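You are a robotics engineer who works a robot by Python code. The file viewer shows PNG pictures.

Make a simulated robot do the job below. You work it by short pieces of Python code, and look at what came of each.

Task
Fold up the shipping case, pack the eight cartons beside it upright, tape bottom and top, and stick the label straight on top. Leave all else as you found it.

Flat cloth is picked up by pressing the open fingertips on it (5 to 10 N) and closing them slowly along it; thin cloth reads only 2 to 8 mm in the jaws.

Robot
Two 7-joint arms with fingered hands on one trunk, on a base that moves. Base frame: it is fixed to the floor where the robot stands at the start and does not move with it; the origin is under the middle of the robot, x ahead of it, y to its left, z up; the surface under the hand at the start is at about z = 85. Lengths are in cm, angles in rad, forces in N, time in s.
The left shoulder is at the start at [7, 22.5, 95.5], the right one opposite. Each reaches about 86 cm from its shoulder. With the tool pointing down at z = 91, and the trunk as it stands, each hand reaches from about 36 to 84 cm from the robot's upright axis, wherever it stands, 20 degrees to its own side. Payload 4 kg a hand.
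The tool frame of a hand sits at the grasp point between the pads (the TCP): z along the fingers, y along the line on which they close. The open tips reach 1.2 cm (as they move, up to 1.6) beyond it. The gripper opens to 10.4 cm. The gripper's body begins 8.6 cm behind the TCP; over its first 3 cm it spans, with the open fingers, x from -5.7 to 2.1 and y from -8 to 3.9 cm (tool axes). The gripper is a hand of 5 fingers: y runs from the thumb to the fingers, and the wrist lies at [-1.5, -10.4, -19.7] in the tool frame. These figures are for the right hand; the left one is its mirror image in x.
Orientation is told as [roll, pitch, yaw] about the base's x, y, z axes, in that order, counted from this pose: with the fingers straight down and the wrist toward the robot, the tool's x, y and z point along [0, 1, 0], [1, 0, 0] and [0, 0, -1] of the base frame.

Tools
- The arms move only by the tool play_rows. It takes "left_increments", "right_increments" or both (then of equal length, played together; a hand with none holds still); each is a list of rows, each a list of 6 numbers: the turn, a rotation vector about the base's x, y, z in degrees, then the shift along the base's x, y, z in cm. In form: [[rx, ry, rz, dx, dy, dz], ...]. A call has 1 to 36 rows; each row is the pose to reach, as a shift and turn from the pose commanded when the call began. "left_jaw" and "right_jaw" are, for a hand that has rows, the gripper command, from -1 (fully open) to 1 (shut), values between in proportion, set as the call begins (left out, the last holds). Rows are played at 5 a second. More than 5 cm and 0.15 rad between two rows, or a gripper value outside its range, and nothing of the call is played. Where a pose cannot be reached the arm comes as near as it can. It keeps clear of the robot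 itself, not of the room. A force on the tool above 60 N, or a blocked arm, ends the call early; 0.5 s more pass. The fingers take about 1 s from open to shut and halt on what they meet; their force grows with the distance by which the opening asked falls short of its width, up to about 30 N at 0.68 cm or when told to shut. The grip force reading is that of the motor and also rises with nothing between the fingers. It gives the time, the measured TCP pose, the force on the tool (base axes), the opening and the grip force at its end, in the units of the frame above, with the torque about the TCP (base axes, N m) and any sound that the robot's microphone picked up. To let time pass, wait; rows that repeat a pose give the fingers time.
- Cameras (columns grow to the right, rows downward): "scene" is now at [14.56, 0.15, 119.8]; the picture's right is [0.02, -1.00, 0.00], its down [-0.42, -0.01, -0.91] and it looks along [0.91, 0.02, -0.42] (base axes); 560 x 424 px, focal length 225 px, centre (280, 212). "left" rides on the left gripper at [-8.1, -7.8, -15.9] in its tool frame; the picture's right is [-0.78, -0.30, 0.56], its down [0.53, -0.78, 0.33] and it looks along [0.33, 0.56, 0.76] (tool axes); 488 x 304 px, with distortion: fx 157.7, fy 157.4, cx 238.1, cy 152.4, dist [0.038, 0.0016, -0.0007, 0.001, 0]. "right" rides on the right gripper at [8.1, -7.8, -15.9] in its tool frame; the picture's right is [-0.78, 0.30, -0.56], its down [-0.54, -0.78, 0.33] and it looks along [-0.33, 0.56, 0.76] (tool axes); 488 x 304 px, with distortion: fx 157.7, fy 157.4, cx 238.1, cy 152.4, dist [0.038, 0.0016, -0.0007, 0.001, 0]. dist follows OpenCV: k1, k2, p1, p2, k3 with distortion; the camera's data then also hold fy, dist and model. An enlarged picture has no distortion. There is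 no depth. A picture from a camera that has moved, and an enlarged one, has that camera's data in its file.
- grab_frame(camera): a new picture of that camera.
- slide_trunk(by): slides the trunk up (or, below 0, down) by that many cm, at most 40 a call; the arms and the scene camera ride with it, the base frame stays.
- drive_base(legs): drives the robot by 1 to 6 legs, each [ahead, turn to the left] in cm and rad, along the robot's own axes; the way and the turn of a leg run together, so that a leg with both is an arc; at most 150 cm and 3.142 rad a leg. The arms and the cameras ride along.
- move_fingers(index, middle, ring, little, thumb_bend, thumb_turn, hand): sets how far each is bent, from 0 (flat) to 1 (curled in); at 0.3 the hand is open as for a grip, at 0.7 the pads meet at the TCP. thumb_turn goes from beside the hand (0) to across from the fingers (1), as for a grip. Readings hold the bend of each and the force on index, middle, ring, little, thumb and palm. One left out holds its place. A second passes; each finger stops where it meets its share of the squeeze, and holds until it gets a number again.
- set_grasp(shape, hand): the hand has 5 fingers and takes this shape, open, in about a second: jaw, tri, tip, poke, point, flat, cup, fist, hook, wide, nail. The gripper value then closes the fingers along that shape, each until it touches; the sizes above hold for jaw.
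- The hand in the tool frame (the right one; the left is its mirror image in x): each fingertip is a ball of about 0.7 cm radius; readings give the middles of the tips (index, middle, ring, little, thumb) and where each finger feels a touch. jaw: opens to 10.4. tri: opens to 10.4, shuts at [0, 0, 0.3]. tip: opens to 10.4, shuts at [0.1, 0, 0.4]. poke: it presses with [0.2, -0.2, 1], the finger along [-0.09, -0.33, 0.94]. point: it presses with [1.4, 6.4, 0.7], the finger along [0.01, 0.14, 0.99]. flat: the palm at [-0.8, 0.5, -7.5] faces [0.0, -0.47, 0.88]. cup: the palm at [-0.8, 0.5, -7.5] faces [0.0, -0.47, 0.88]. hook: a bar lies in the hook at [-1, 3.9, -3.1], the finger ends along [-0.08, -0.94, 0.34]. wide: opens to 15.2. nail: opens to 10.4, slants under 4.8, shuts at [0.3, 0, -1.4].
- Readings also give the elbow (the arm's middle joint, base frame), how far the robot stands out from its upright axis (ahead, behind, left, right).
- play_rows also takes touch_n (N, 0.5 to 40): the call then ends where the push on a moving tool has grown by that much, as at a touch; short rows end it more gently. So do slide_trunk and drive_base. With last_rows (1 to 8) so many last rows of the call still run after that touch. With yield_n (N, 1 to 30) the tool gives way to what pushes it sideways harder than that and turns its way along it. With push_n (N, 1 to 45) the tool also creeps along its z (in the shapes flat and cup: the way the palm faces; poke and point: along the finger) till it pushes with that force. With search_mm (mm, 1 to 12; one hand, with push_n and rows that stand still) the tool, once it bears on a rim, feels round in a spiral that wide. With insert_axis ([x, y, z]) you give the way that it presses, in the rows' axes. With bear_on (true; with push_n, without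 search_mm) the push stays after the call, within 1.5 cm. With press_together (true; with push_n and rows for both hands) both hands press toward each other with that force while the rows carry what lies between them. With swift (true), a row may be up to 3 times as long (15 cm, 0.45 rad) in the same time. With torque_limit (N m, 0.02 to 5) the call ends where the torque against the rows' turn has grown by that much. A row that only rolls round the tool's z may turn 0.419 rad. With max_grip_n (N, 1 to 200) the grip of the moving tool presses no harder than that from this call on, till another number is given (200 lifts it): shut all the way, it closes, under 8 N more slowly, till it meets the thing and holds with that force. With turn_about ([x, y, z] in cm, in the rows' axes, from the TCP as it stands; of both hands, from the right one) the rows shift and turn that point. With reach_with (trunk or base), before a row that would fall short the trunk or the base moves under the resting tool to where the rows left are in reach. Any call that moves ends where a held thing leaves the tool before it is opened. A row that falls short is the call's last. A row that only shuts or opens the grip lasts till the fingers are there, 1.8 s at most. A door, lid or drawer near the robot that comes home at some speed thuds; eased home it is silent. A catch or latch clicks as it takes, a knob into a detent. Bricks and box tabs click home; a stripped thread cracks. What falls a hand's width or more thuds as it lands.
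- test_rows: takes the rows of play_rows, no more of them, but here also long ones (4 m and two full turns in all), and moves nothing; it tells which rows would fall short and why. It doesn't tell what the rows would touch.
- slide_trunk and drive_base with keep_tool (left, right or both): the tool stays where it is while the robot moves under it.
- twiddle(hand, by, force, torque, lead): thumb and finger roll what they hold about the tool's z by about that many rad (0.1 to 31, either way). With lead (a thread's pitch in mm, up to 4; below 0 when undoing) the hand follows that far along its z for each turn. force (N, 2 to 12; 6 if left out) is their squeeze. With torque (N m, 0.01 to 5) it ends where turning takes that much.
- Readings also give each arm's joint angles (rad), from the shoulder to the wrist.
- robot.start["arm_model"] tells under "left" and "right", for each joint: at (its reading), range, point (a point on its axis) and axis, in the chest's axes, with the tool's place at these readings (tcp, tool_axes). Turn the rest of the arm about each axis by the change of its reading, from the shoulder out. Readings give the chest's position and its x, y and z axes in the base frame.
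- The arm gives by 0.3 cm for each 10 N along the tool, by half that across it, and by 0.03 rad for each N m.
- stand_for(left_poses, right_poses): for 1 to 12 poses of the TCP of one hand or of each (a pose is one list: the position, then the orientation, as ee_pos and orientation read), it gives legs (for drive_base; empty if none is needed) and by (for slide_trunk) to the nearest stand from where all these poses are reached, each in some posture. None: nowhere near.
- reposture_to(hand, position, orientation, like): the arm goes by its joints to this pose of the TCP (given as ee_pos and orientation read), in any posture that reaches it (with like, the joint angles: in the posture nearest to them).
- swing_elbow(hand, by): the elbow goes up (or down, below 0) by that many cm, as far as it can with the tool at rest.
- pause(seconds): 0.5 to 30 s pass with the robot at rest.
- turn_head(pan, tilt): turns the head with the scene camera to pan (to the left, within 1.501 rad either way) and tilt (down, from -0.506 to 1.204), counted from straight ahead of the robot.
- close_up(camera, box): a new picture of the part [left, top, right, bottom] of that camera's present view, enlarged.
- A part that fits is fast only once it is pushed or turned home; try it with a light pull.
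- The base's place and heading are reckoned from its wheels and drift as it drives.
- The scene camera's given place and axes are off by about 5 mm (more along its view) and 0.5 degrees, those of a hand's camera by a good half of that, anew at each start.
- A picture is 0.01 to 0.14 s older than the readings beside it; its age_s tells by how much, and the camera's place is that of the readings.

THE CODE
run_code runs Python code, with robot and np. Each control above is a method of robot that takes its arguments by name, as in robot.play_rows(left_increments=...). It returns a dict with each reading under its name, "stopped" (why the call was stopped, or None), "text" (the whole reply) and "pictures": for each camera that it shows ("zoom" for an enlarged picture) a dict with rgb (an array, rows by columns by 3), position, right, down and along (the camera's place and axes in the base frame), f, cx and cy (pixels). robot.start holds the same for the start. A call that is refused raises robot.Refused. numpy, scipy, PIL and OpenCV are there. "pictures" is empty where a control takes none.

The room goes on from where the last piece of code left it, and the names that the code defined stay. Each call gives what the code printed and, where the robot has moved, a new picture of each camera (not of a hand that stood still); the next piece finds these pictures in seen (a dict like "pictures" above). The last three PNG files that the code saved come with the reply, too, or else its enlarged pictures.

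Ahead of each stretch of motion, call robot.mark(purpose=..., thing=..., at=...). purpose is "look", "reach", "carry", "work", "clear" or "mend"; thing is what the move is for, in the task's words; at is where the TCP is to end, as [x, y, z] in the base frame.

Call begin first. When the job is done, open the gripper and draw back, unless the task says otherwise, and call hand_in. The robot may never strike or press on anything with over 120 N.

Request:
begin()

```text
The code runs in /workdir/runs/start0.
time: 0.0
left_ee_pos: [58.09, 18.77, 104.14]
left_orientation: [0.0, 0.001, 0.001]
left_contact_force: [1.4, -0.5, 0.1]
left_torque: [0.0, 0.0, -0.01]
left_width: 10.37
left_grip_force: 0.1
left_shape: jaw
left_bend: [0.3, 0.3, 0.3, 0.3, 0.3, 0.97]
left_finger forces: [0.1, 0.0, 0.0, 0.0, 0.0, 0.0]
left_fingertips: [[-0.64, 5.84, 0.3], [1.11, 5.96, 0.35], [2.76, 6.01, -0.11], [4.31, 5.71, -1.86], [-0.02, -5.93, 0.22]]
left_joint angles: [1.679, 0.494, -0.756, 1.497, 1.009, -2.011, 0.679]
left_elbow: [36.52, 36.79, 100.17]
right_ee_pos: [57.02, -22.0, 103.59]
right_orientation: [-0.001, 0.001, 0.0]
right_contact_force: [-0.4, -0.1, -0.6]
right_torque: [-0.02, -0.01, -0.03]
right_width: 10.38
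right_grip_force: 0.2
right_shape: jaw
right_bend: [0.3, 0.3, 0.3, 0.3, 0.3, 0.97]
right_finger forces: [0.0, 0.0, 0.1, 0.0, 0.1, 0.1]
right_fingertips: [[0.61, 5.82, 0.19], [-1.09, 5.96, 0.37], [-2.84, 5.84, -0.03], [-4.29, 5.68, -1.92], [0.02, -5.93, 0.13]]
right_joint angles: [1.819, 0.695, -1.018, 1.56, -1.888, 1.845, -2.405]
right_elbow: [32.27, -42.18, 103.17]
trunk travel left (down, up): [-45.0, 49.0]
robot x, y, heading: [0.23, 0.14, 0.001]
stands out: [65.7, 27.0, 45.0, 50.4]
chest position: [-0.01, 0.09, 95.53]
chest axes: [[1.0, 0.0, -0.0002], [0.0, 1.0, 0.0], [0.0002, 0.0, 1.0]]
head pan, tilt: [0.017, 0.436]
at 0 s; pictures: scene, right, left
```

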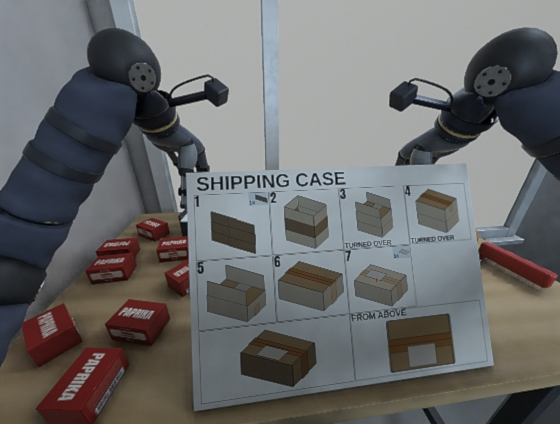

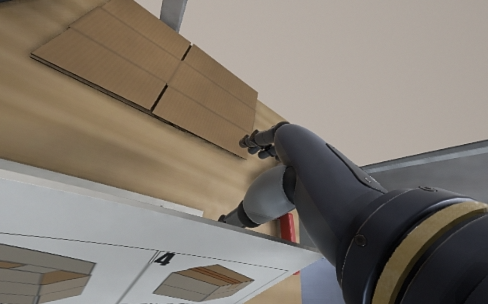

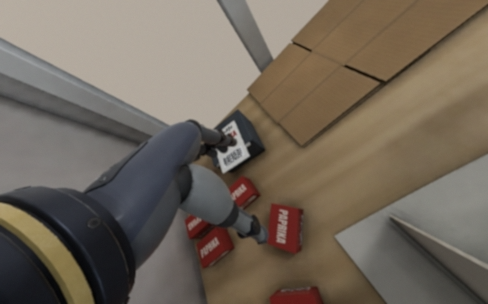

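```python
from PIL import Image
import cv2, json
def save(name, rgb, sc=1):
    im=Image.fromarray(np.asarray(rgb).astype('uint8'))
    if sc!=1: im=im.resize((int(im.width*sc),int(im.height*sc)),Image.LANCZOS)
    im.save(name)
print(robot.start.keys())
print(robot.start['arm_model'])
r=robot.close_up(camera='scene',box=[180,160,350,290]); print(r['pictures']['zoom']['rgb'].shape); save('a.png',r['pictures']['zoom']['rgb'])
r=robot.close_up(camera='scene',box=[330,160,500,290]); save('b.png',r['pictures']['zoom']['rgb'])
r=robot.close_up(camera='scene',box=[185,270,500,420]); save('c.png',r['pictures']['zoom']['rgb'])
print(r['text'])
```

```text
dict_keys(['stopped', 'text', 'time', 'left_ee_pos', 'left_orientation', 'left_contact_force', 'left_torque', 'left_width', 'left_grip_force', 'left_shape', 'left_bend', 'left_finger forces', 'left_fingertips', 'left_joint angles', 'left_elbow', 'right_ee_pos', 'right_orientation', 'right_contact_force', 'right_torque', 'right_width', 'right_grip_force', 'right_shape', 'right_bend', 'right_finger forces', 'right_fingertips', 'right_joint angles', 'right_elbow', 'trunk travel left (down, up)', 'robot x, y, heading', 'stands out', 'chest position', 'chest axes', 'head pan, tilt', 'pictures', 'arm_model'])
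{'left': {'at': [1.67988, 0.49306, -0.75625, 1.49679, 1.00828, -2.0101, 0.67858], 'range': [[-1.15192, 2.96706], [-0.40143, 2.56563], [-2.56563, 2.56563], [0.03491, 2.51327], [-2.86234, 2.86234], [-2.00713, 2.00713], [-3.00197, 3.00197]], 'point': [[6.98, 15.5, 0.01], [6.98, 22.5, 0.01], [15.65, 27.19, 0.96], [36.36, 36.91, 4.69], [41.13, 32.31, 12.35], [47.61, 20.34, 28.44], [50.92, 20.34, 24.05]], 'axis': [[0.0, -1.0, 0.0], [-0.109, 0.0, 0.994], [-0.8756, -0.4733, -0.096], [0.4171, -0.6408, -0.6446], [-0.3076, 0.5679, -0.7635], [-0.5011, -0.7788, -0.3774], [-0.6013, -0.0003, 0.799]], 'slides': [False, False, False, False, False, False, False], 'tcp': [58.04, 18.85, 8.71], 'tool_axes': [[-0.0006, 1.0, -0.0001], [1.0, 0.0006, -0.0007], [-0.0007, -0.0001, -1.0]]}, 'right': {'at': [1.81846, 0.69482, -1.01753, 1.56032, -1.8881, 1.84394, -2.40524], 'range': [[-1.15192, 2.96706], [-0.40143, 2.56563], [-2.56563, 2.56563], [0.03491, 2.51327], [-2.86234, 2.86234], [-2.00713, 2.00713], [-3.00197, 3.00197]], 'point': [[6.98, -15.5, 0.01], [6.98, -22.5, 0.01], [14.35, -28.84, 1.87], [32.35, -42.32, 7.51], [37.87, -37.2, 14.27], [46.45, -23.56, 27.87], [49.76, -23.56, 23.48]], 'axis': [[0.0, -1.0, 0.0], [0.2453, 0.0, -0.9694], [0.7447, -0.6402, 0.1884], [-0.5349, -0.4037, 0.7423], [0.407, 0.6468, 0.645], [-0.5366, 0.7408, -0.4042], [0.602, 0.0004, -0.7985]], 'slides': [False, False, False, False, False, False, False], 'tcp': [56.9, -22.06, 8.15], 'tool_axes': [[-0.0005, 1.0, 0.0002], [1.0, 0.0005, 0.0002], [0.0002, 0.0002, -1.0]]}}
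(424, 560, 3)
1.78 times; it has an f, cx and cy of its own
at 0 s; pictures: a.png, b.png, c.png
```

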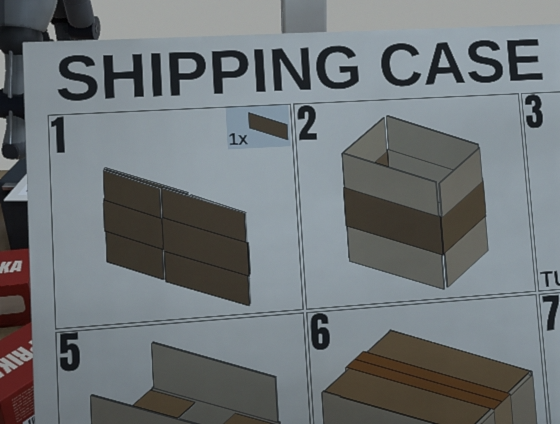

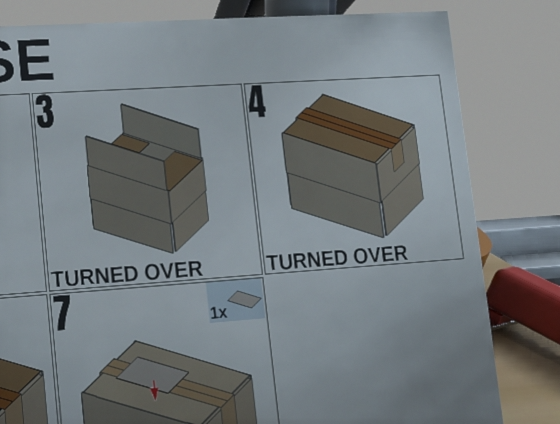

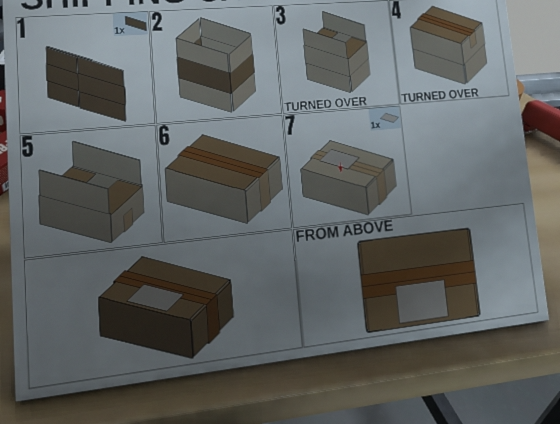

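```python
r=robot.close_up(camera='scene',box=[345,230,425,315]); save('a.png',r['pictures']['zoom']['rgb'])
r=robot.close_up(camera='scene',box=[370,300,480,385]); save('b.png',r['pictures']['zoom']['rgb'])
r=robot.close_up(camera='scene',box=[190,250,350,400]); save('c.png',r['pictures']['zoom']['rgb'])
for k,v in robot.start['pictures'].items():
    print(k,{a:(b if a!='rgb' else b.shape) for a,b in v.items()})
```

```text
scene {'position': array([ 14.56,   0.15, 119.8 ]), 'right': array([ 0.0167, -0.9999,  0.    ]), 'down': array([-0.4223, -0.007 , -0.9064]), 'along': array([ 0.9063,  0.0152, -0.4224]), 'f': 225.0, 'cx': 280.0, 'cy': 212.0, 'age_s': 0.041, 'rgb': (424, 560, 3)}
right {'position': array([ 49.31, -13.96, 119.62]), 'right': array([ 0.2972, -0.7757,  0.5567]), 'down': array([-0.7763, -0.5358, -0.3321]), 'along': array([ 0.5559, -0.3335, -0.7614]), 'f': 157.7, 'cx': 238.1, 'cy': 152.4, 'fy': 157.4, 'dist': array([ 0.038 ,  0.0016, -0.0007,  0.001 ,  0.    ]), 'model': 'radial', 'age_s': 0.024, 'rgb': (304, 488, 3)}
left {'position': array([ 50.23,  10.72, 120.13]), 'right': array([-0.2965, -0.777 , -0.5552]), 'down': array([-0.7784,  0.5335, -0.331 ]), 'along': array([ 0.5534,  0.3341, -0.763 ]), 'f': 157.7, 'cx': 238.1, 'cy': 152.4, 'fy': 157.4, 'dist': array([ 0.038 ,  0.0016, -0.0007,  0.001 ,  0.    ]), 'model': 'radial', 'age_s': 0.028, 'rgb': (304, 488, 3)}
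at 0 s; pictures: a.png, b.png, c.png
```

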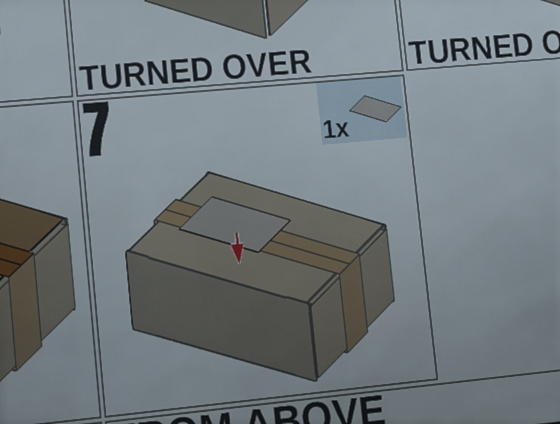

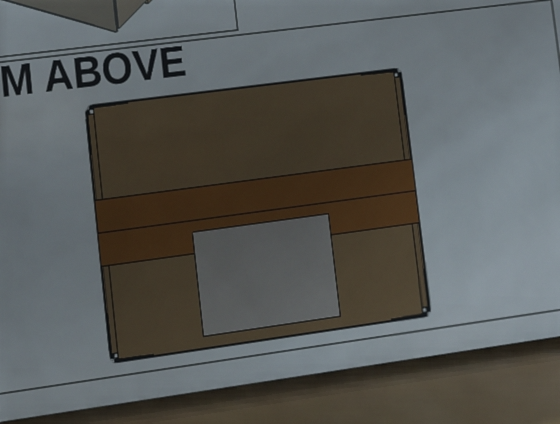

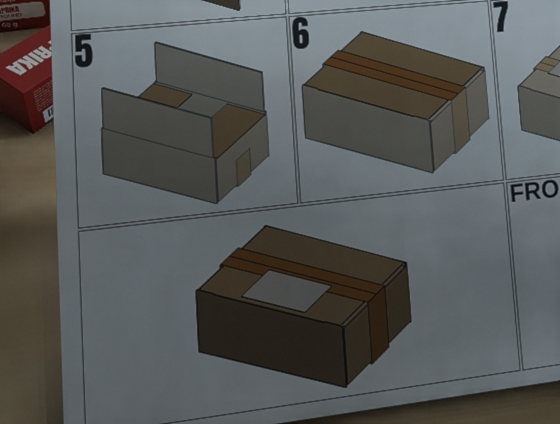

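```python
r=robot.close_up(camera='left',box=[170,60,330,210]); save('a.png',r['pictures']['zoom']['rgb'],1.5)
r=robot.close_up(camera='right',box=[20,0,290,170]); save('b.png',r['pictures']['zoom']['rgb'],2)
r=robot.close_up(camera='scene',box=[460,200,560,320]); save('c.png',r['pictures']['zoom']['rgb'])
```

```text
at 0 s; pictures: a.png, b.png, c.png
```

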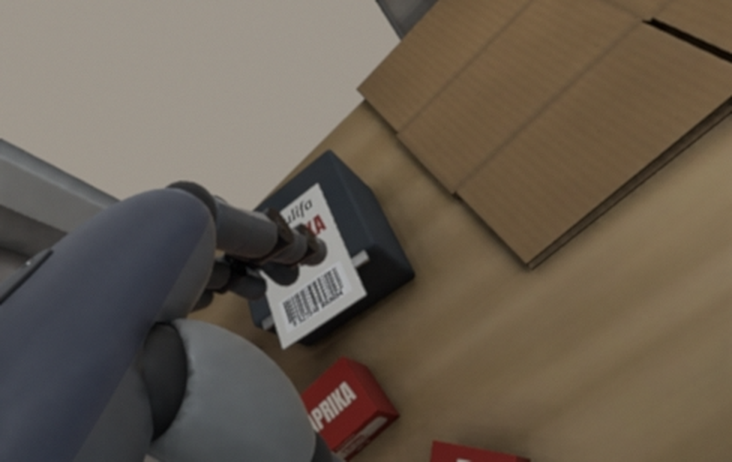

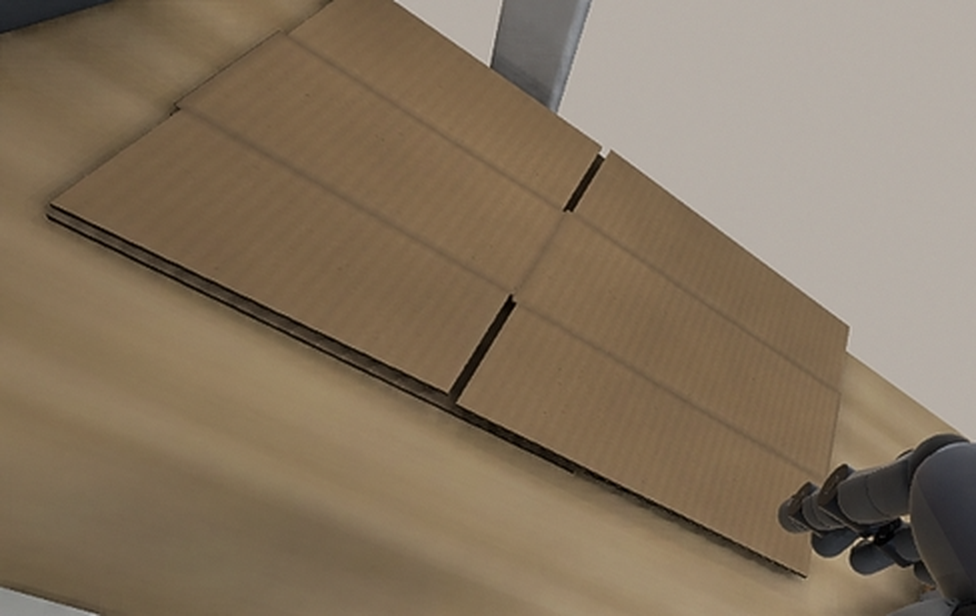

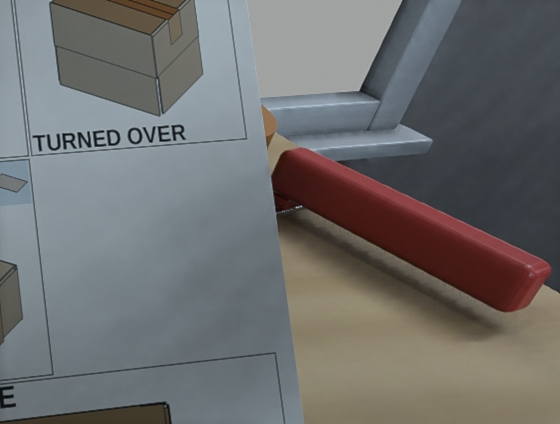

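```python
def ray(c,u,v):
    if 'dist' in c and c.get('dist') is not None:
        K=np.array([[c['f'],0,c['cx']],[0,c.get('fy',c['f']),c['cy']],[0,0,1]])
        p=cv2.undistortPoints(np.array([[[u,v]]],float),K,np.array(c['dist'],float))[0,0]
        x,y=p
    else:
        x=(u-c['cx'])/c['f']; y=(v-c['cy'])/c.get('fy',c['f'])
    d=np.array(c['along'])+x*np.array(c['right'])+y*np.array(c['down'])
    return np.array(c['position'],float), d/np.linalg.norm(d)
def onz(c,u,v,z=85):
    o,d=ray(c,u,v); return o+d*(z-o[2])/d[2]
def proj(c,P):
    P=np.array(P,float)-np.array(c['position'])
    x=P@c['right'];y=P@c['down'];z=P@c['along']
    x/=z;y/=z
    if 'dist' in c and c.get('dist') is not None:
        k1,k2,p1,p2,k3=c['dist'];r2=x*x+y*y
        f=1+k1*r2+k2*r2*r2+k3*r2**3
        x,y=x*f+2*p1*x*y+p2*(r2+2*x*x), y*f+p1*(r2+2*y*y)+2*p2*x*y
    return np.array([c['cx']+c['f']*x, c['cy']+c.get('fy',c['f'])*y])
def tri(*obs):
    A=np.zeros((3,3));b=np.zeros(3);rs=[]
    for c,u,v in obs:
        o,d=ray(c,u,v);M=np.eye(3)-np.outer(d,d);A+=M;b+=M@o;rs.append((o,M))
    P=np.linalg.solve(A,b)
    return P,[round(float(np.linalg.norm(M@(P-o))),2) for o,M in rs]
np.set_printoptions(precision=2,suppress=True,linewidth=160)
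S0=robot.start['pictures']
s,L,R=S0['scene'],S0['left'],S0['right']
print('card',onz(s,194,410),onz(s,494,366))
print('table front',onz(s,290,424),onz(s,560,370))
for p in [(30,56),(152,112),(246,158),(257,92),(190,44),(183,58)]: print('R',p,onz(R,*p,85.6))
for p in [(303,146),(249,91),(293,42),(386,82),(346,66)]: print('L',p,onz(L,*p,85.6))
print(tri((R,30,56),(L,303,146)))
for p in [(52,330),(137,315),(85,385),(110,265),(118,247),(152,228),(176,248),(180,277)]: print(p,onz(s,*p,88))
print(onz(s,555,278,88),onz(s,485,247,90))
print(onz(L,235,145,92))
```

```text
card [29.63 11.31 85.  ] [ 35.69 -31.24  85.  ]
table front [28.44 -0.83 85.  ] [ 35.28 -40.41  85.  ]
R (30, 56) [66.41 11.1  85.6 ]
R (152, 112) [69.92 -6.29 85.6 ]
R (246, 158) [ 74.1  -31.83  85.6 ]
R (257, 92) [102.37 -27.21  85.6 ]
R (190, 44) [97.15 -1.42 85.6 ]
R (183, 58) [90.23 -2.79 85.6 ]
L (303, 146) [66.63 10.55 85.6 ]
L (249, 91) [93.07 14.53 85.6 ]
L (293, 42) [97.18 -3.31 85.6 ]
L (386, 82) [69.35 -7.57 85.6 ]
L (346, 66) [78.1 -6.1 85.6]
(array([66.14, 10.56, 86.37]), [0.11, 0.11])
(52, 330) [38.22 36.45 88.  ]
(137, 315) [41.23 24.74 88.  ]
(85, 385) [30.67 25.05 88.  ]
(110, 265) [54.28 38.61 88.  ]
(118, 247) [61.33 41.58 88.  ]
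(152, 228) [71.17 38.26 88.  ]
(176, 248) [61.13 26.84 88.  ]
(180, 277) [50.66 21.42 88.  ]
[ 51.65 -55.71  88.  ] [ 59.83 -47.29  90.  ]
[72.99 23.11 92.  ]
at 0 s; pictures: none, as the robot has not moved
```

```python
robot.mark(purpose="look",thing="shipping case",at=[58,18.8,136])
r=robot.slide_trunk(by=32)
r=robot.turn_head(pan=0.0,tilt=0.85)
print(r['text'])
```

```text
time: 6.0
left_ee_pos: [58.23, 18.88, 136.16]
left_orientation: [0.0, 0.001, 0.001]
left_contact_force: [-0.3, 0.5, 0.8]
left_torque: [-0.07, -0.01, 0.0]
left_width: 10.37
left_grip_force: 0.2
left_shape: jaw
left_bend: [0.3, 0.3, 0.3, 0.3, 0.3, 0.97]
left_finger forces: [0.0, 0.1, 0.1, 0.0, 0.0, 0.0]
left_fingertips: [[-0.64, 5.84, 0.3], [1.11, 5.96, 0.35], [2.76, 6.01, -0.11], [4.31, 5.71, -1.86], [-0.02, -5.93, 0.22]]
left_joint angles: [1.677, 0.49, -0.752, 1.497, 1.005, -2.012, 0.677]
left_elbow: [36.47, 36.91, 132.15]
right_ee_pos: [57.0, -22.03, 135.54]
right_orientation: [-0.001, 0.001, 0.0]
right_contact_force: [0.2, 0.4, -0.7]
right_torque: [0.0, 0.01, 0.04]
right_width: 10.38
right_grip_force: 0.1
right_shape: jaw
right_bend: [0.3, 0.3, 0.3, 0.3, 0.3, 0.97]
right_finger forces: [0.0, 0.1, 0.0, 0.0, 0.0, 0.0]
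right_fingertips: [[0.61, 5.82, 0.19], [-1.09, 5.96, 0.37], [-2.84, 5.84, -0.03], [-4.29, 5.68, -1.92], [0.02, -5.93, 0.13]]
right_joint angles: [1.815, 0.695, -1.014, 1.562, -1.89, 1.845, -2.405]
right_elbow: [32.47, -42.23, 134.62]
trunk travel left (down, up): [-77.0, 17.0]
robot x, y, heading: [0.23, 0.14, 0.001]
stands out: [65.7, 27.0, 44.9, 50.4]
chest position: [0.09, -0.01, 127.51]
chest axes: [[1.0, 0.0, -0.0002], [0.0, 1.0, 0.0], [0.0002, 0.0, 1.0]]
head pan, tilt: [0.0, 0.85]
at 6 s; pictures: scene, right, left
```

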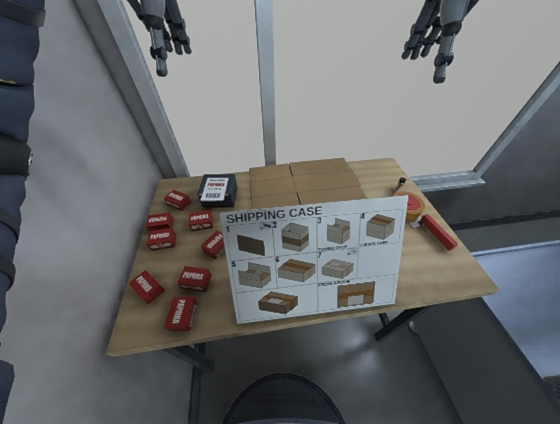

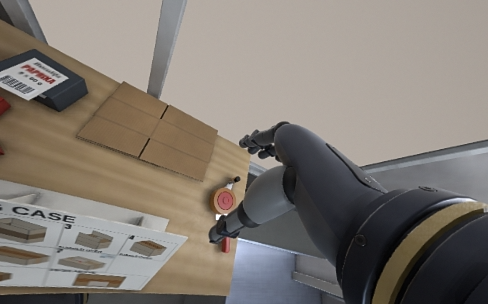

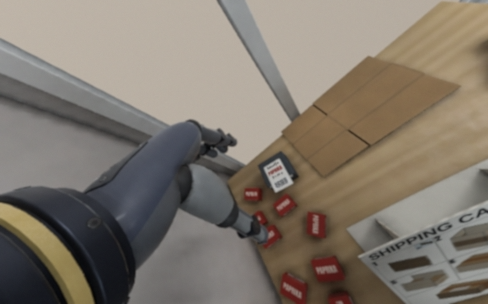

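```python
S1=dict(seen)
def zoom(cam,box,name,sc=1.5):
    r=robot.close_up(camera=cam,box=box); z=r['pictures']['zoom']; save(name,z['rgb'],sc); return z
z1=zoom('scene',[380,165,480,260],'a.png',2)
z2=zoom('scene',[120,165,250,265],'b.png',2)
z3=zoom('right',[195,165,275,260],'c.png',2)
print({k:v for k,v in z1.items() if k!='rgb'},z1['rgb'].shape, z3['rgb'].shape)
```

```text
{'position': array([ 13.09,  -0.01, 148.16]), 'right': array([-0., -1.,  0.]), 'down': array([-0.75,  0.  , -0.66]), 'along': array([ 0.66, -0.  , -0.75]), 'f': 1004.1, 'cx': -389.5, 'cy': 209.8, 'age_s': 0.038} (424, 560, 3) (308, 488, 3)
at 6 s; pictures: a.png, b.png, c.png
```

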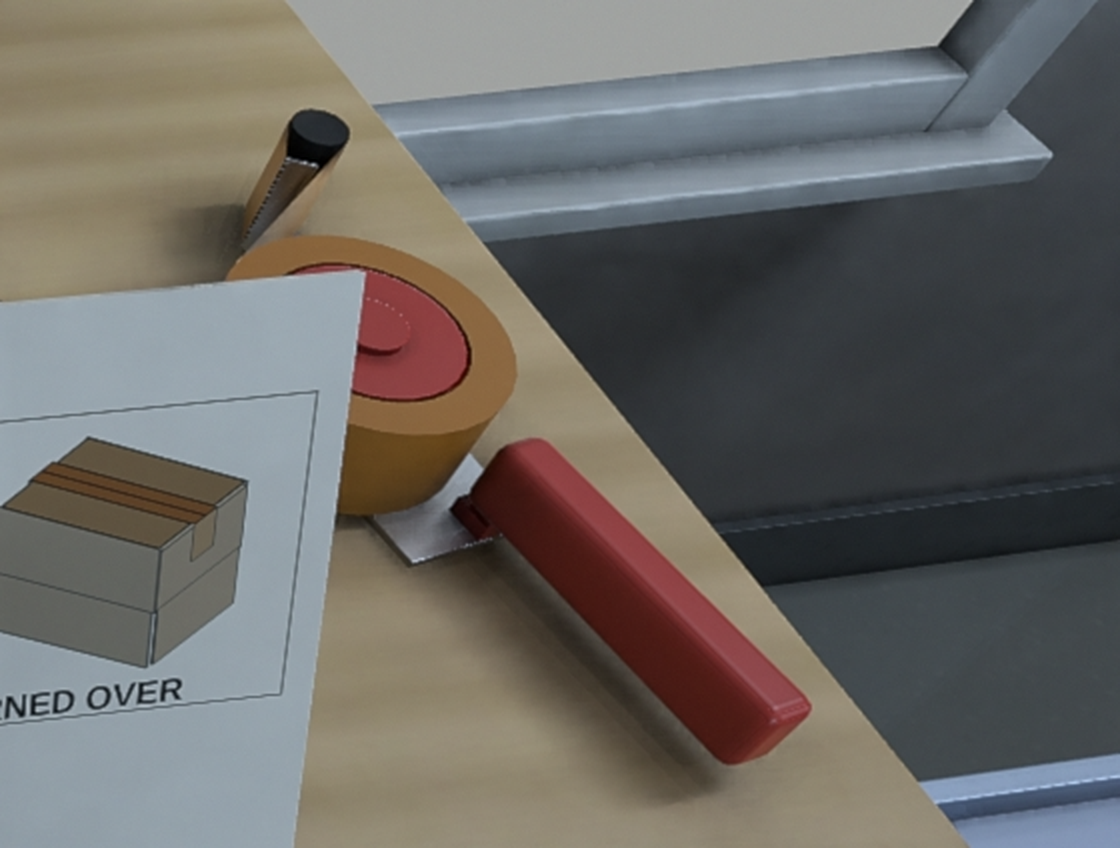

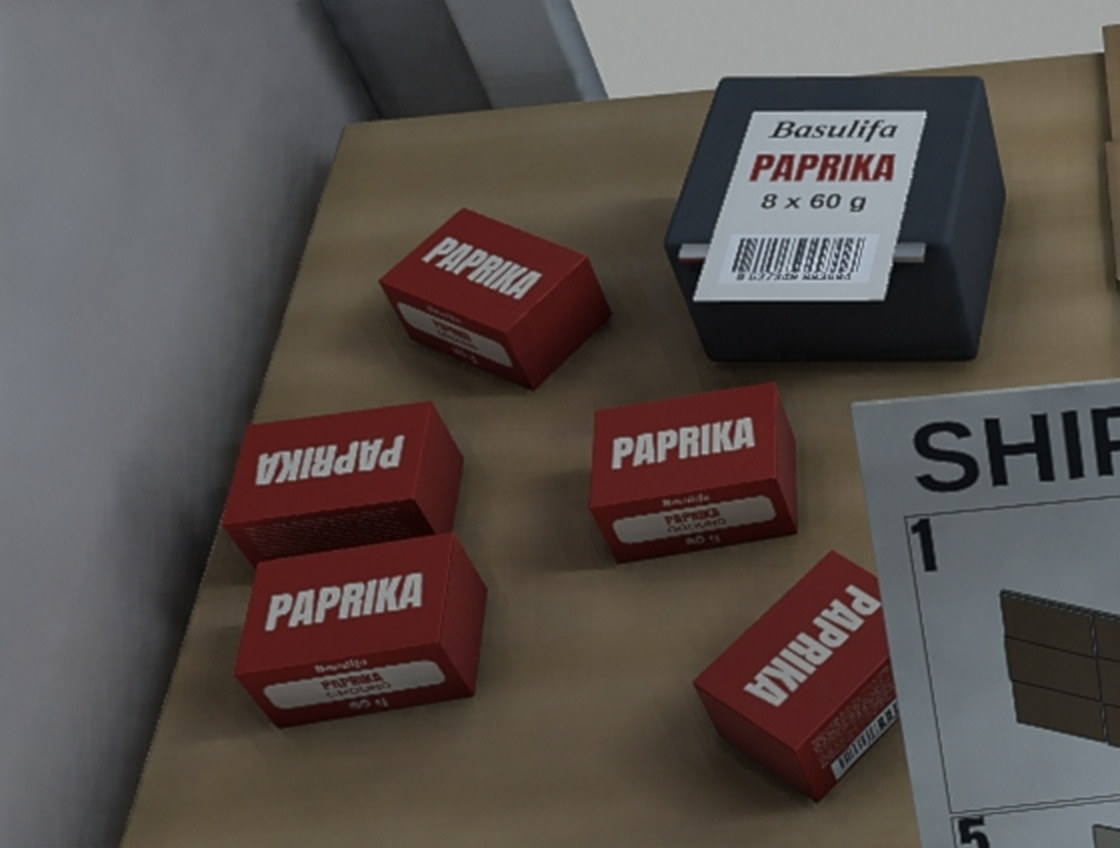

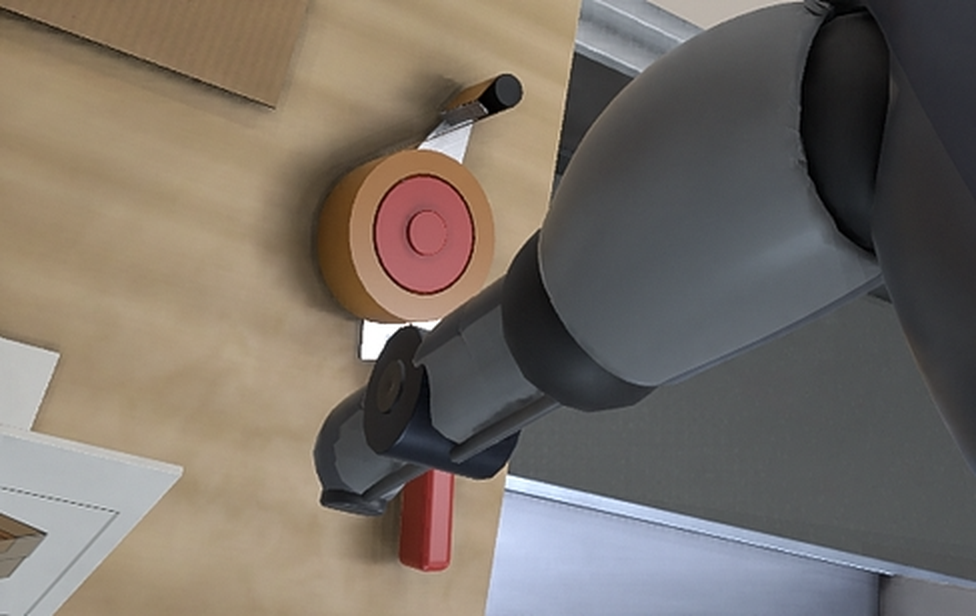

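```python
z4=zoom('scene',[235,130,375,236],'a.png',2)
z5=zoom('right',[60,70,240,190],'b.png',2)
z6=zoom('left',[270,45,470,185],'c.png',2)
print(z5['rgb'].shape,z6['rgb'].shape)
```

```text
(308, 488, 3) (308, 488, 3)
at 6 s; pictures: a.png, b.png, c.png
```

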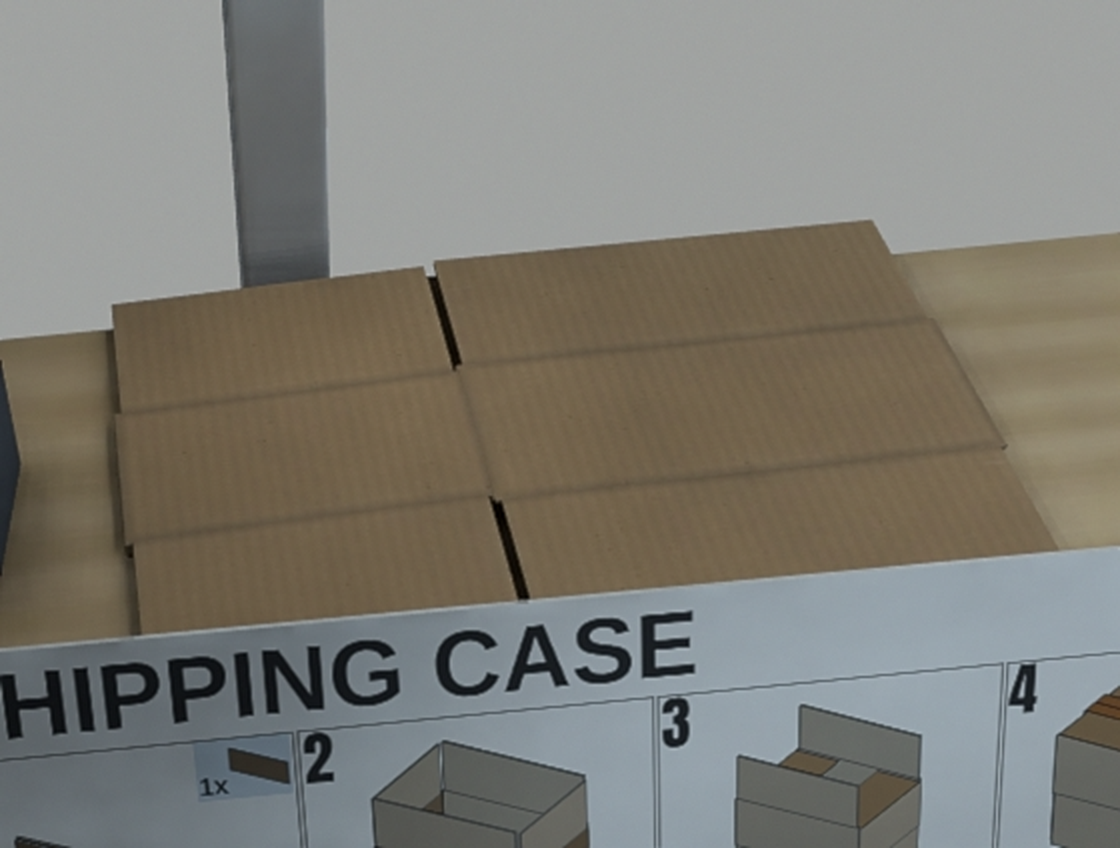

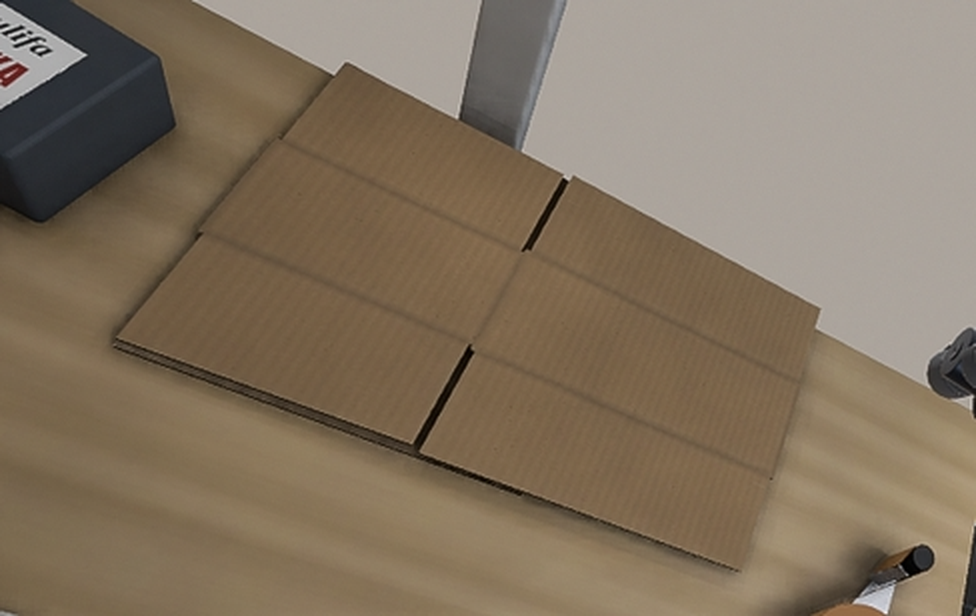

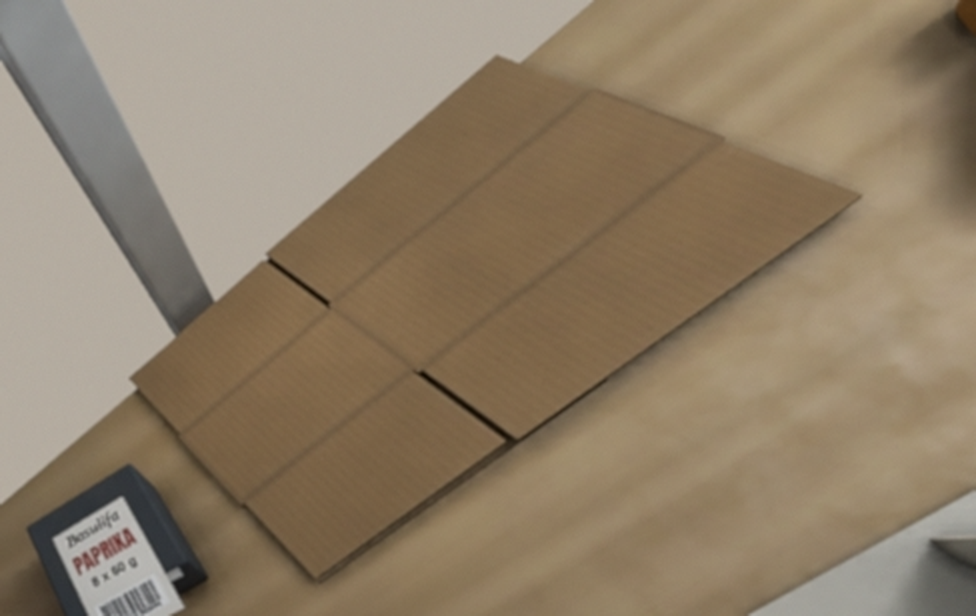

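```python
def T(*o,sc=2):
    P,e=tri(*[(c,u/sc,v/sc) for c,u,v in o]); return P,e
pts={'farL':[(z4,113,305),(z5,346,63),(z6,130,378)],
'farR':[(z4,872,220),(z5,820,309),(z6,496,55)],
'nearL':[(z5,114,338),(z6,315,577)],
'nearR':[(z5,738,569),(z6,861,195)],
'slotfar':[(z4,458,367),(z5,526,250),(z6,330,305)],
'slotnear':[(z4,495,498),(z5,472,347),(z6,420,371)],
'creaseLfar':[(z4,115,414),(z5,279,138),(z6,178,434)],
'creaseLnear':[(z4,126,545),(z5,198,231),(z6,240,503)],
'creaseRfar':[(z4,934,319),(z5,803,382),(z6,597,90)],
'creaseRnear':[(z4,1006,446),(z5,773,478),(z6,725,137)],
'slotnearend':[(z5,417,447),(z6,510,440)],
'slotfarend':[(z4,430,263),(z5,567,177),(z6,267,258)]}
for k,v in pts.items(): print(k,*T(*v))
s1=S1['scene']
print('table',[onz(s1,*p) for p in [(106,355),(499,291),(393,157),(157,181)]])
print('card TL',tri((s,185,172),(s1,219,209)),'TR',tri((s,467,163),(s1,408,195)))
print('card BL',tri((s,194,410),(s1,237,323)),'BR',tri((s,494,366),(s1,395,304)))
print('foot',onz(L,334,235),onz(L,488,159),onz(R,203,211),onz(R,0,158))
```

```text
farL [93.55 14.44 86.44] [0.85, 0.51, 0.45]
farR [100.86 -28.34  86.62] [1.28, 0.89, 0.45]
nearL [66.59 10.74 86.86] [0.2, 0.2]
nearR [ 72.41 -31.03  88.39] [0.09, 0.09]
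slotfar [87.84 -4.22 86.71] [1.03, 0.69, 0.42]
slotnear [77.9  -5.76 86.64] [0.96, 0.7, 0.28]
creaseLfar [85.05 13.53 85.89] [0.76, 0.52, 0.43]
creaseLnear [75.74 12.25 85.57] [0.82, 0.58, 0.4]
creaseRfar [ 92.13 -30.2   86.34] [1.22, 0.94, 0.32]
creaseRnear [ 82.12 -31.85  86.07] [1.21, 0.93, 0.33]
slotnearend [69.19 -6.53 87.22] [0.06, 0.06]
slotfarend [95.92 -2.93 87.36] [1.01, 0.59, 0.48]
table [array([22.96, 41.71, 85.  ]), array([ 38.55, -62.56,  85.  ]), array([103.45, -53.81,  85.  ]), array([86.17, 52.28, 85.  ])]
card TL (array([ 46.03,  13.81, 111.44]), [0.46, 0.46]) TR (array([ 50.55, -29.28, 111.74]), [0.37, 0.37])
card BL (array([30.28, 11.56, 83.8 ]), [0.19, 0.19]) BR (array([ 35.23, -31.31,  85.17]), [0.43, 0.43])
foot [49.63 14.81 85.  ] [52.27 -6.44 85.  ] [ 56.28 -26.33  85.  ] [51.82  2.44 85.  ]
at 6 s; pictures: none, as the robot has not moved
```

```python
z7=zoom('right',[70,120,150,170],'a.png',2)
z8=zoom('right',[135,135,215,185],'b.png',2)
z9=zoom('scene',[120,255,225,335],'c.png',2)
```

```text
at 6 s; pictures: a.png, b.png, c.png
```

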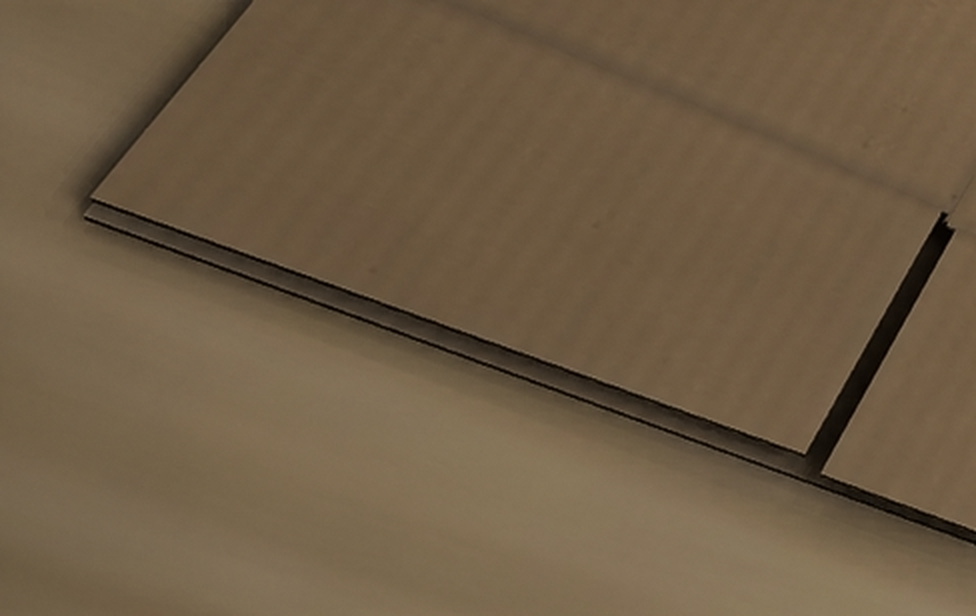

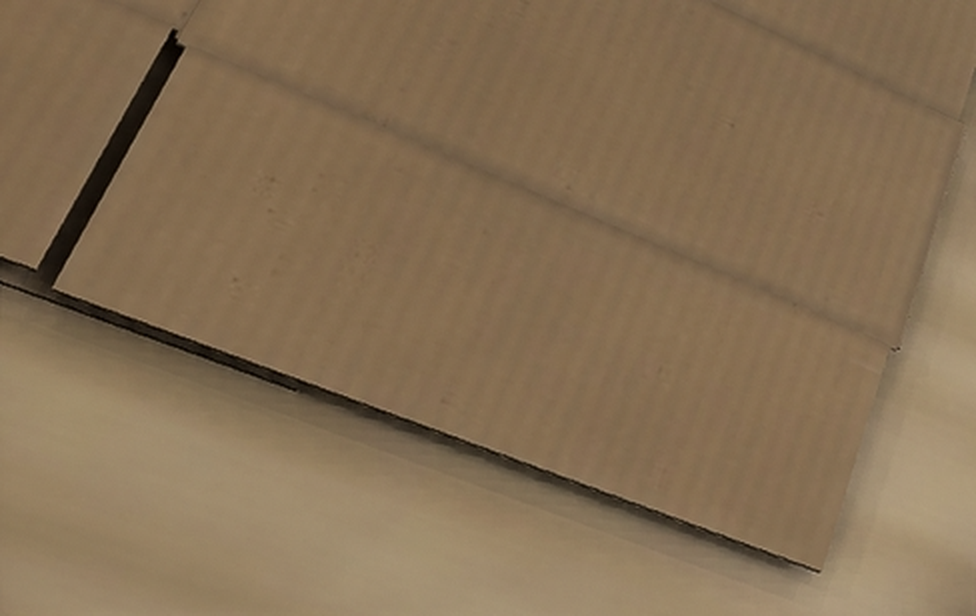

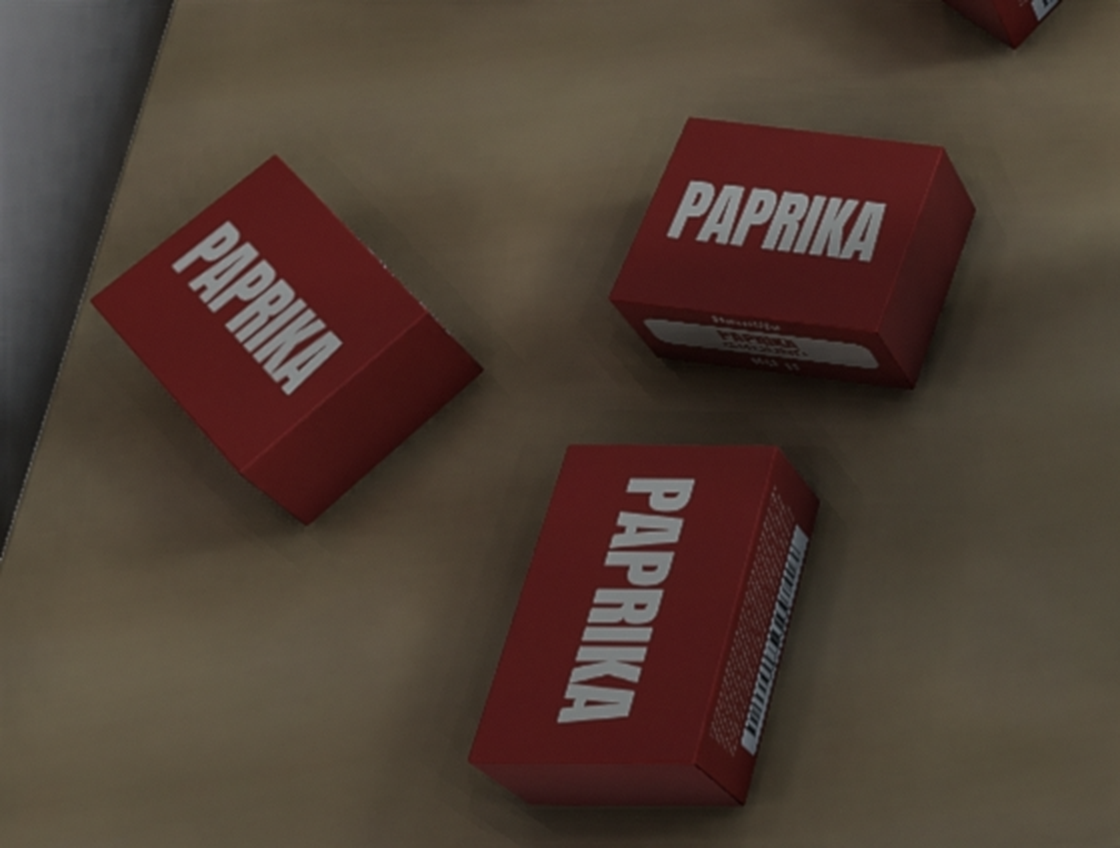

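```python
from scipy.spatial.transform import Rotation as Ro
R0=np.array([[0,1,0],[1,0,0],[0,0,-1]],float).T
def Rtool(o): return Ro.from_euler('xyz',o).as_matrix()@R0
last=r  # readings of the turn_head call are printed above
st=robot.pause if False else None
ST={'left':dict(p=np.array([58.23,18.88,136.16]),R=Rtool([0,0.001,0.001]),tips=np.array([[-0.64, 5.84, 0.3], [1.11, 5.96, 0.35], [2.76, 6.01, -0.11], [4.31, 5.71, -1.86], [-0.02, -5.93, 0.22]])),
'right':dict(p=np.array([57.0,-22.03,135.54]),R=Rtool([-0.001,0.001,0]),tips=np.array([[0.61, 5.82, 0.19], [-1.09, 5.96, 0.37], [-2.84, 5.84, -0.03], [-4.29, 5.68, -1.92], [0.02, -5.93, 0.13]]))}
def over(c,name,pts=(),lines=(),sc=2,circ=()):
    im=cv2.resize(np.asarray(c['rgb']).astype('uint8'),None,fx=sc,fy=sc,interpolation=cv2.INTER_CUBIC).copy()
    def pp(P): 
        q=proj(c,P)*sc; return (int(round(np.clip(q[0],-1e4,1e4))),int(round(np.clip(q[1],-1e4,1e4))))
    def front(P): return (np.array(P)-c['position'])@c['along']>1
    for P in pts:
        if front(P): cv2.circle(im,pp(P),3,(0,255,0),-1)
    for P,rad in circ:
        if front(P): cv2.circle(im,pp(P),int(rad*c['f']*sc/((np.array(P)-c['position'])@c['along'])),(0,255,0),1)
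    for a,b in lines:
        a=np.array(a,float);b=np.array(b,float)
        for i in range(8):
            p,q=a+(b-a)*i/8,a+(b-a)*(i+1)/8
            if front(p) and front(q): cv2.line(im,pp(p),pp(q),(0,255,255),1,cv2.LINE_AA)
    Image.fromarray(im).save(name)
za=robot.close_up(camera='scene',box=[110,0,220,85])['pictures']['zoom']
zb=robot.close_up(camera='scene',box=[380,5,490,90])['pictures']['zoom']
for z,h,n in((za,'left','a.png'),(zb,'right','b.png')):
    over(z,n,circ=[(ST[h]['p']+ST[h]['R']@t,0.7) for t in ST[h]['tips']])
zc=robot.close_up(camera='right',box=[170,110,380,260])['pictures']['zoom']
over(zc,'c.png',circ=[(ST['right']['p']+ST['right']['R']@t,0.7) for t in ST['right']['tips']])
```

```text
at 6 s; pictures: a.png, b.png, c.png
```

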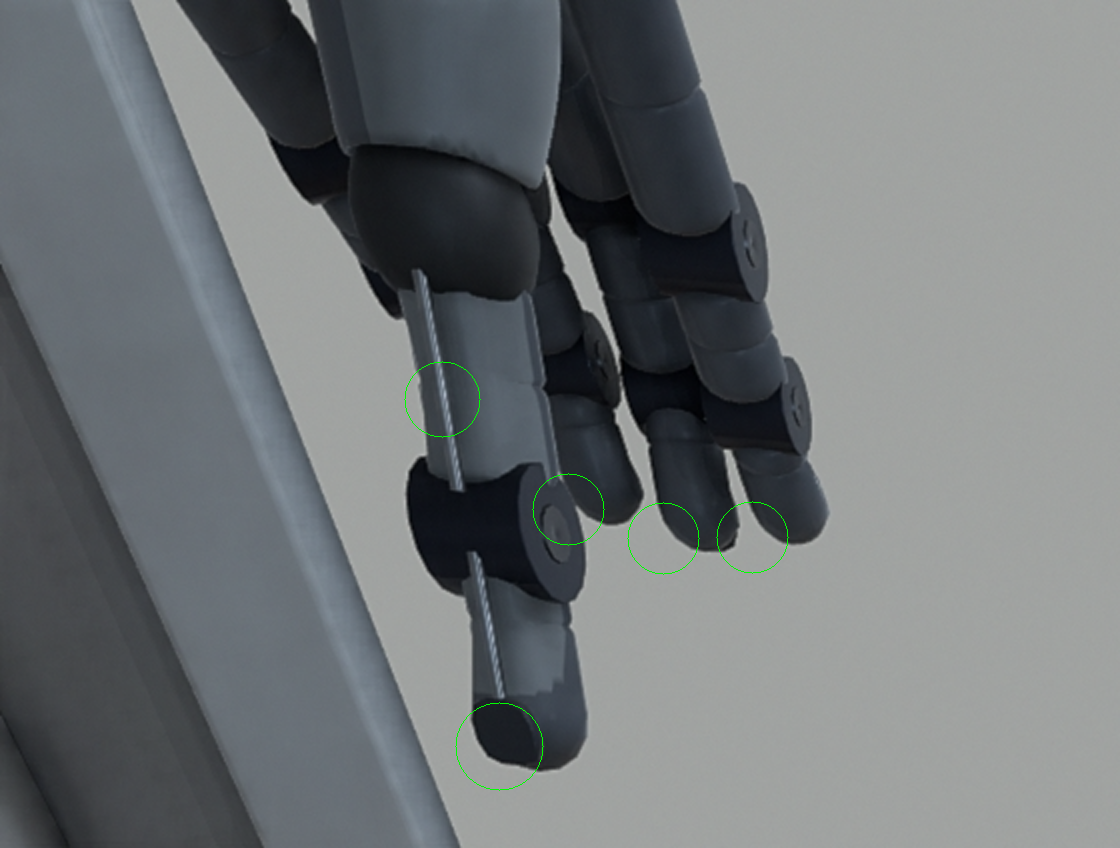

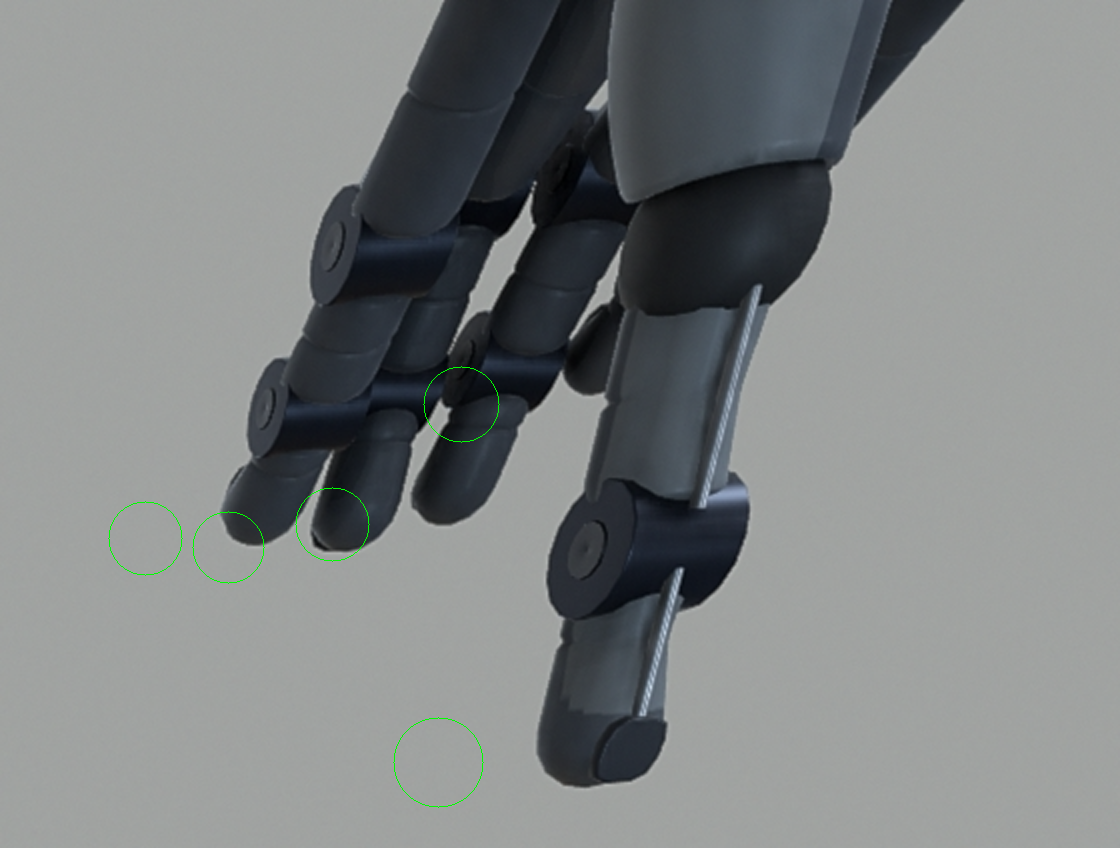

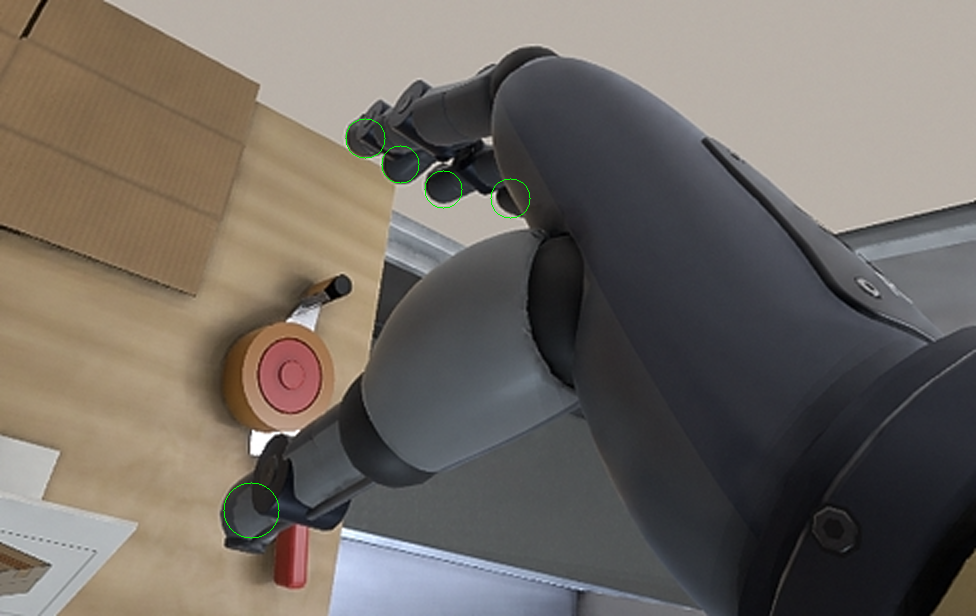

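```python
from scipy.optimize import least_squares
def corr(c,p):
    c2=dict(c); M=np.array([c['right'],c['down'],c['along']],float).T
    U,_,Vt=np.linalg.svd(M); M=U@Vt
    M2=M@Ro.from_rotvec(np.radians(p[:3])).as_matrix()
    c2['position']=np.array(c['position'],float)+M@np.array(p[3:6])
    c2['right'],c2['down'],c2['along']=M2.T
    return c2
# more views of the cartons/dispenser from hand cameras
zl1=zoom('left',[235,140,345,215],'a.png',2)
zr1=zoom('right',[0,40,100,120],'b.png',2)
zl2=zoom('left',[260,205,400,304],'c.png',2)
print(s1['position'],s1['right'],s1['down'],s1['along'].round(4).tolist(), z4['along'].tolist(), z4['f'],z4['cx'],z4['cy'])
```

```text
[ 13.09  -0.01 148.16] [-0. -1.  0.] [-0.75  0.   -0.66] [0.6602, -0.0001, -0.7511] [0.6602, -0.0001, -0.7511] 899.9 180.0 328.0
at 6 s; pictures: a.png, b.png, c.png
```

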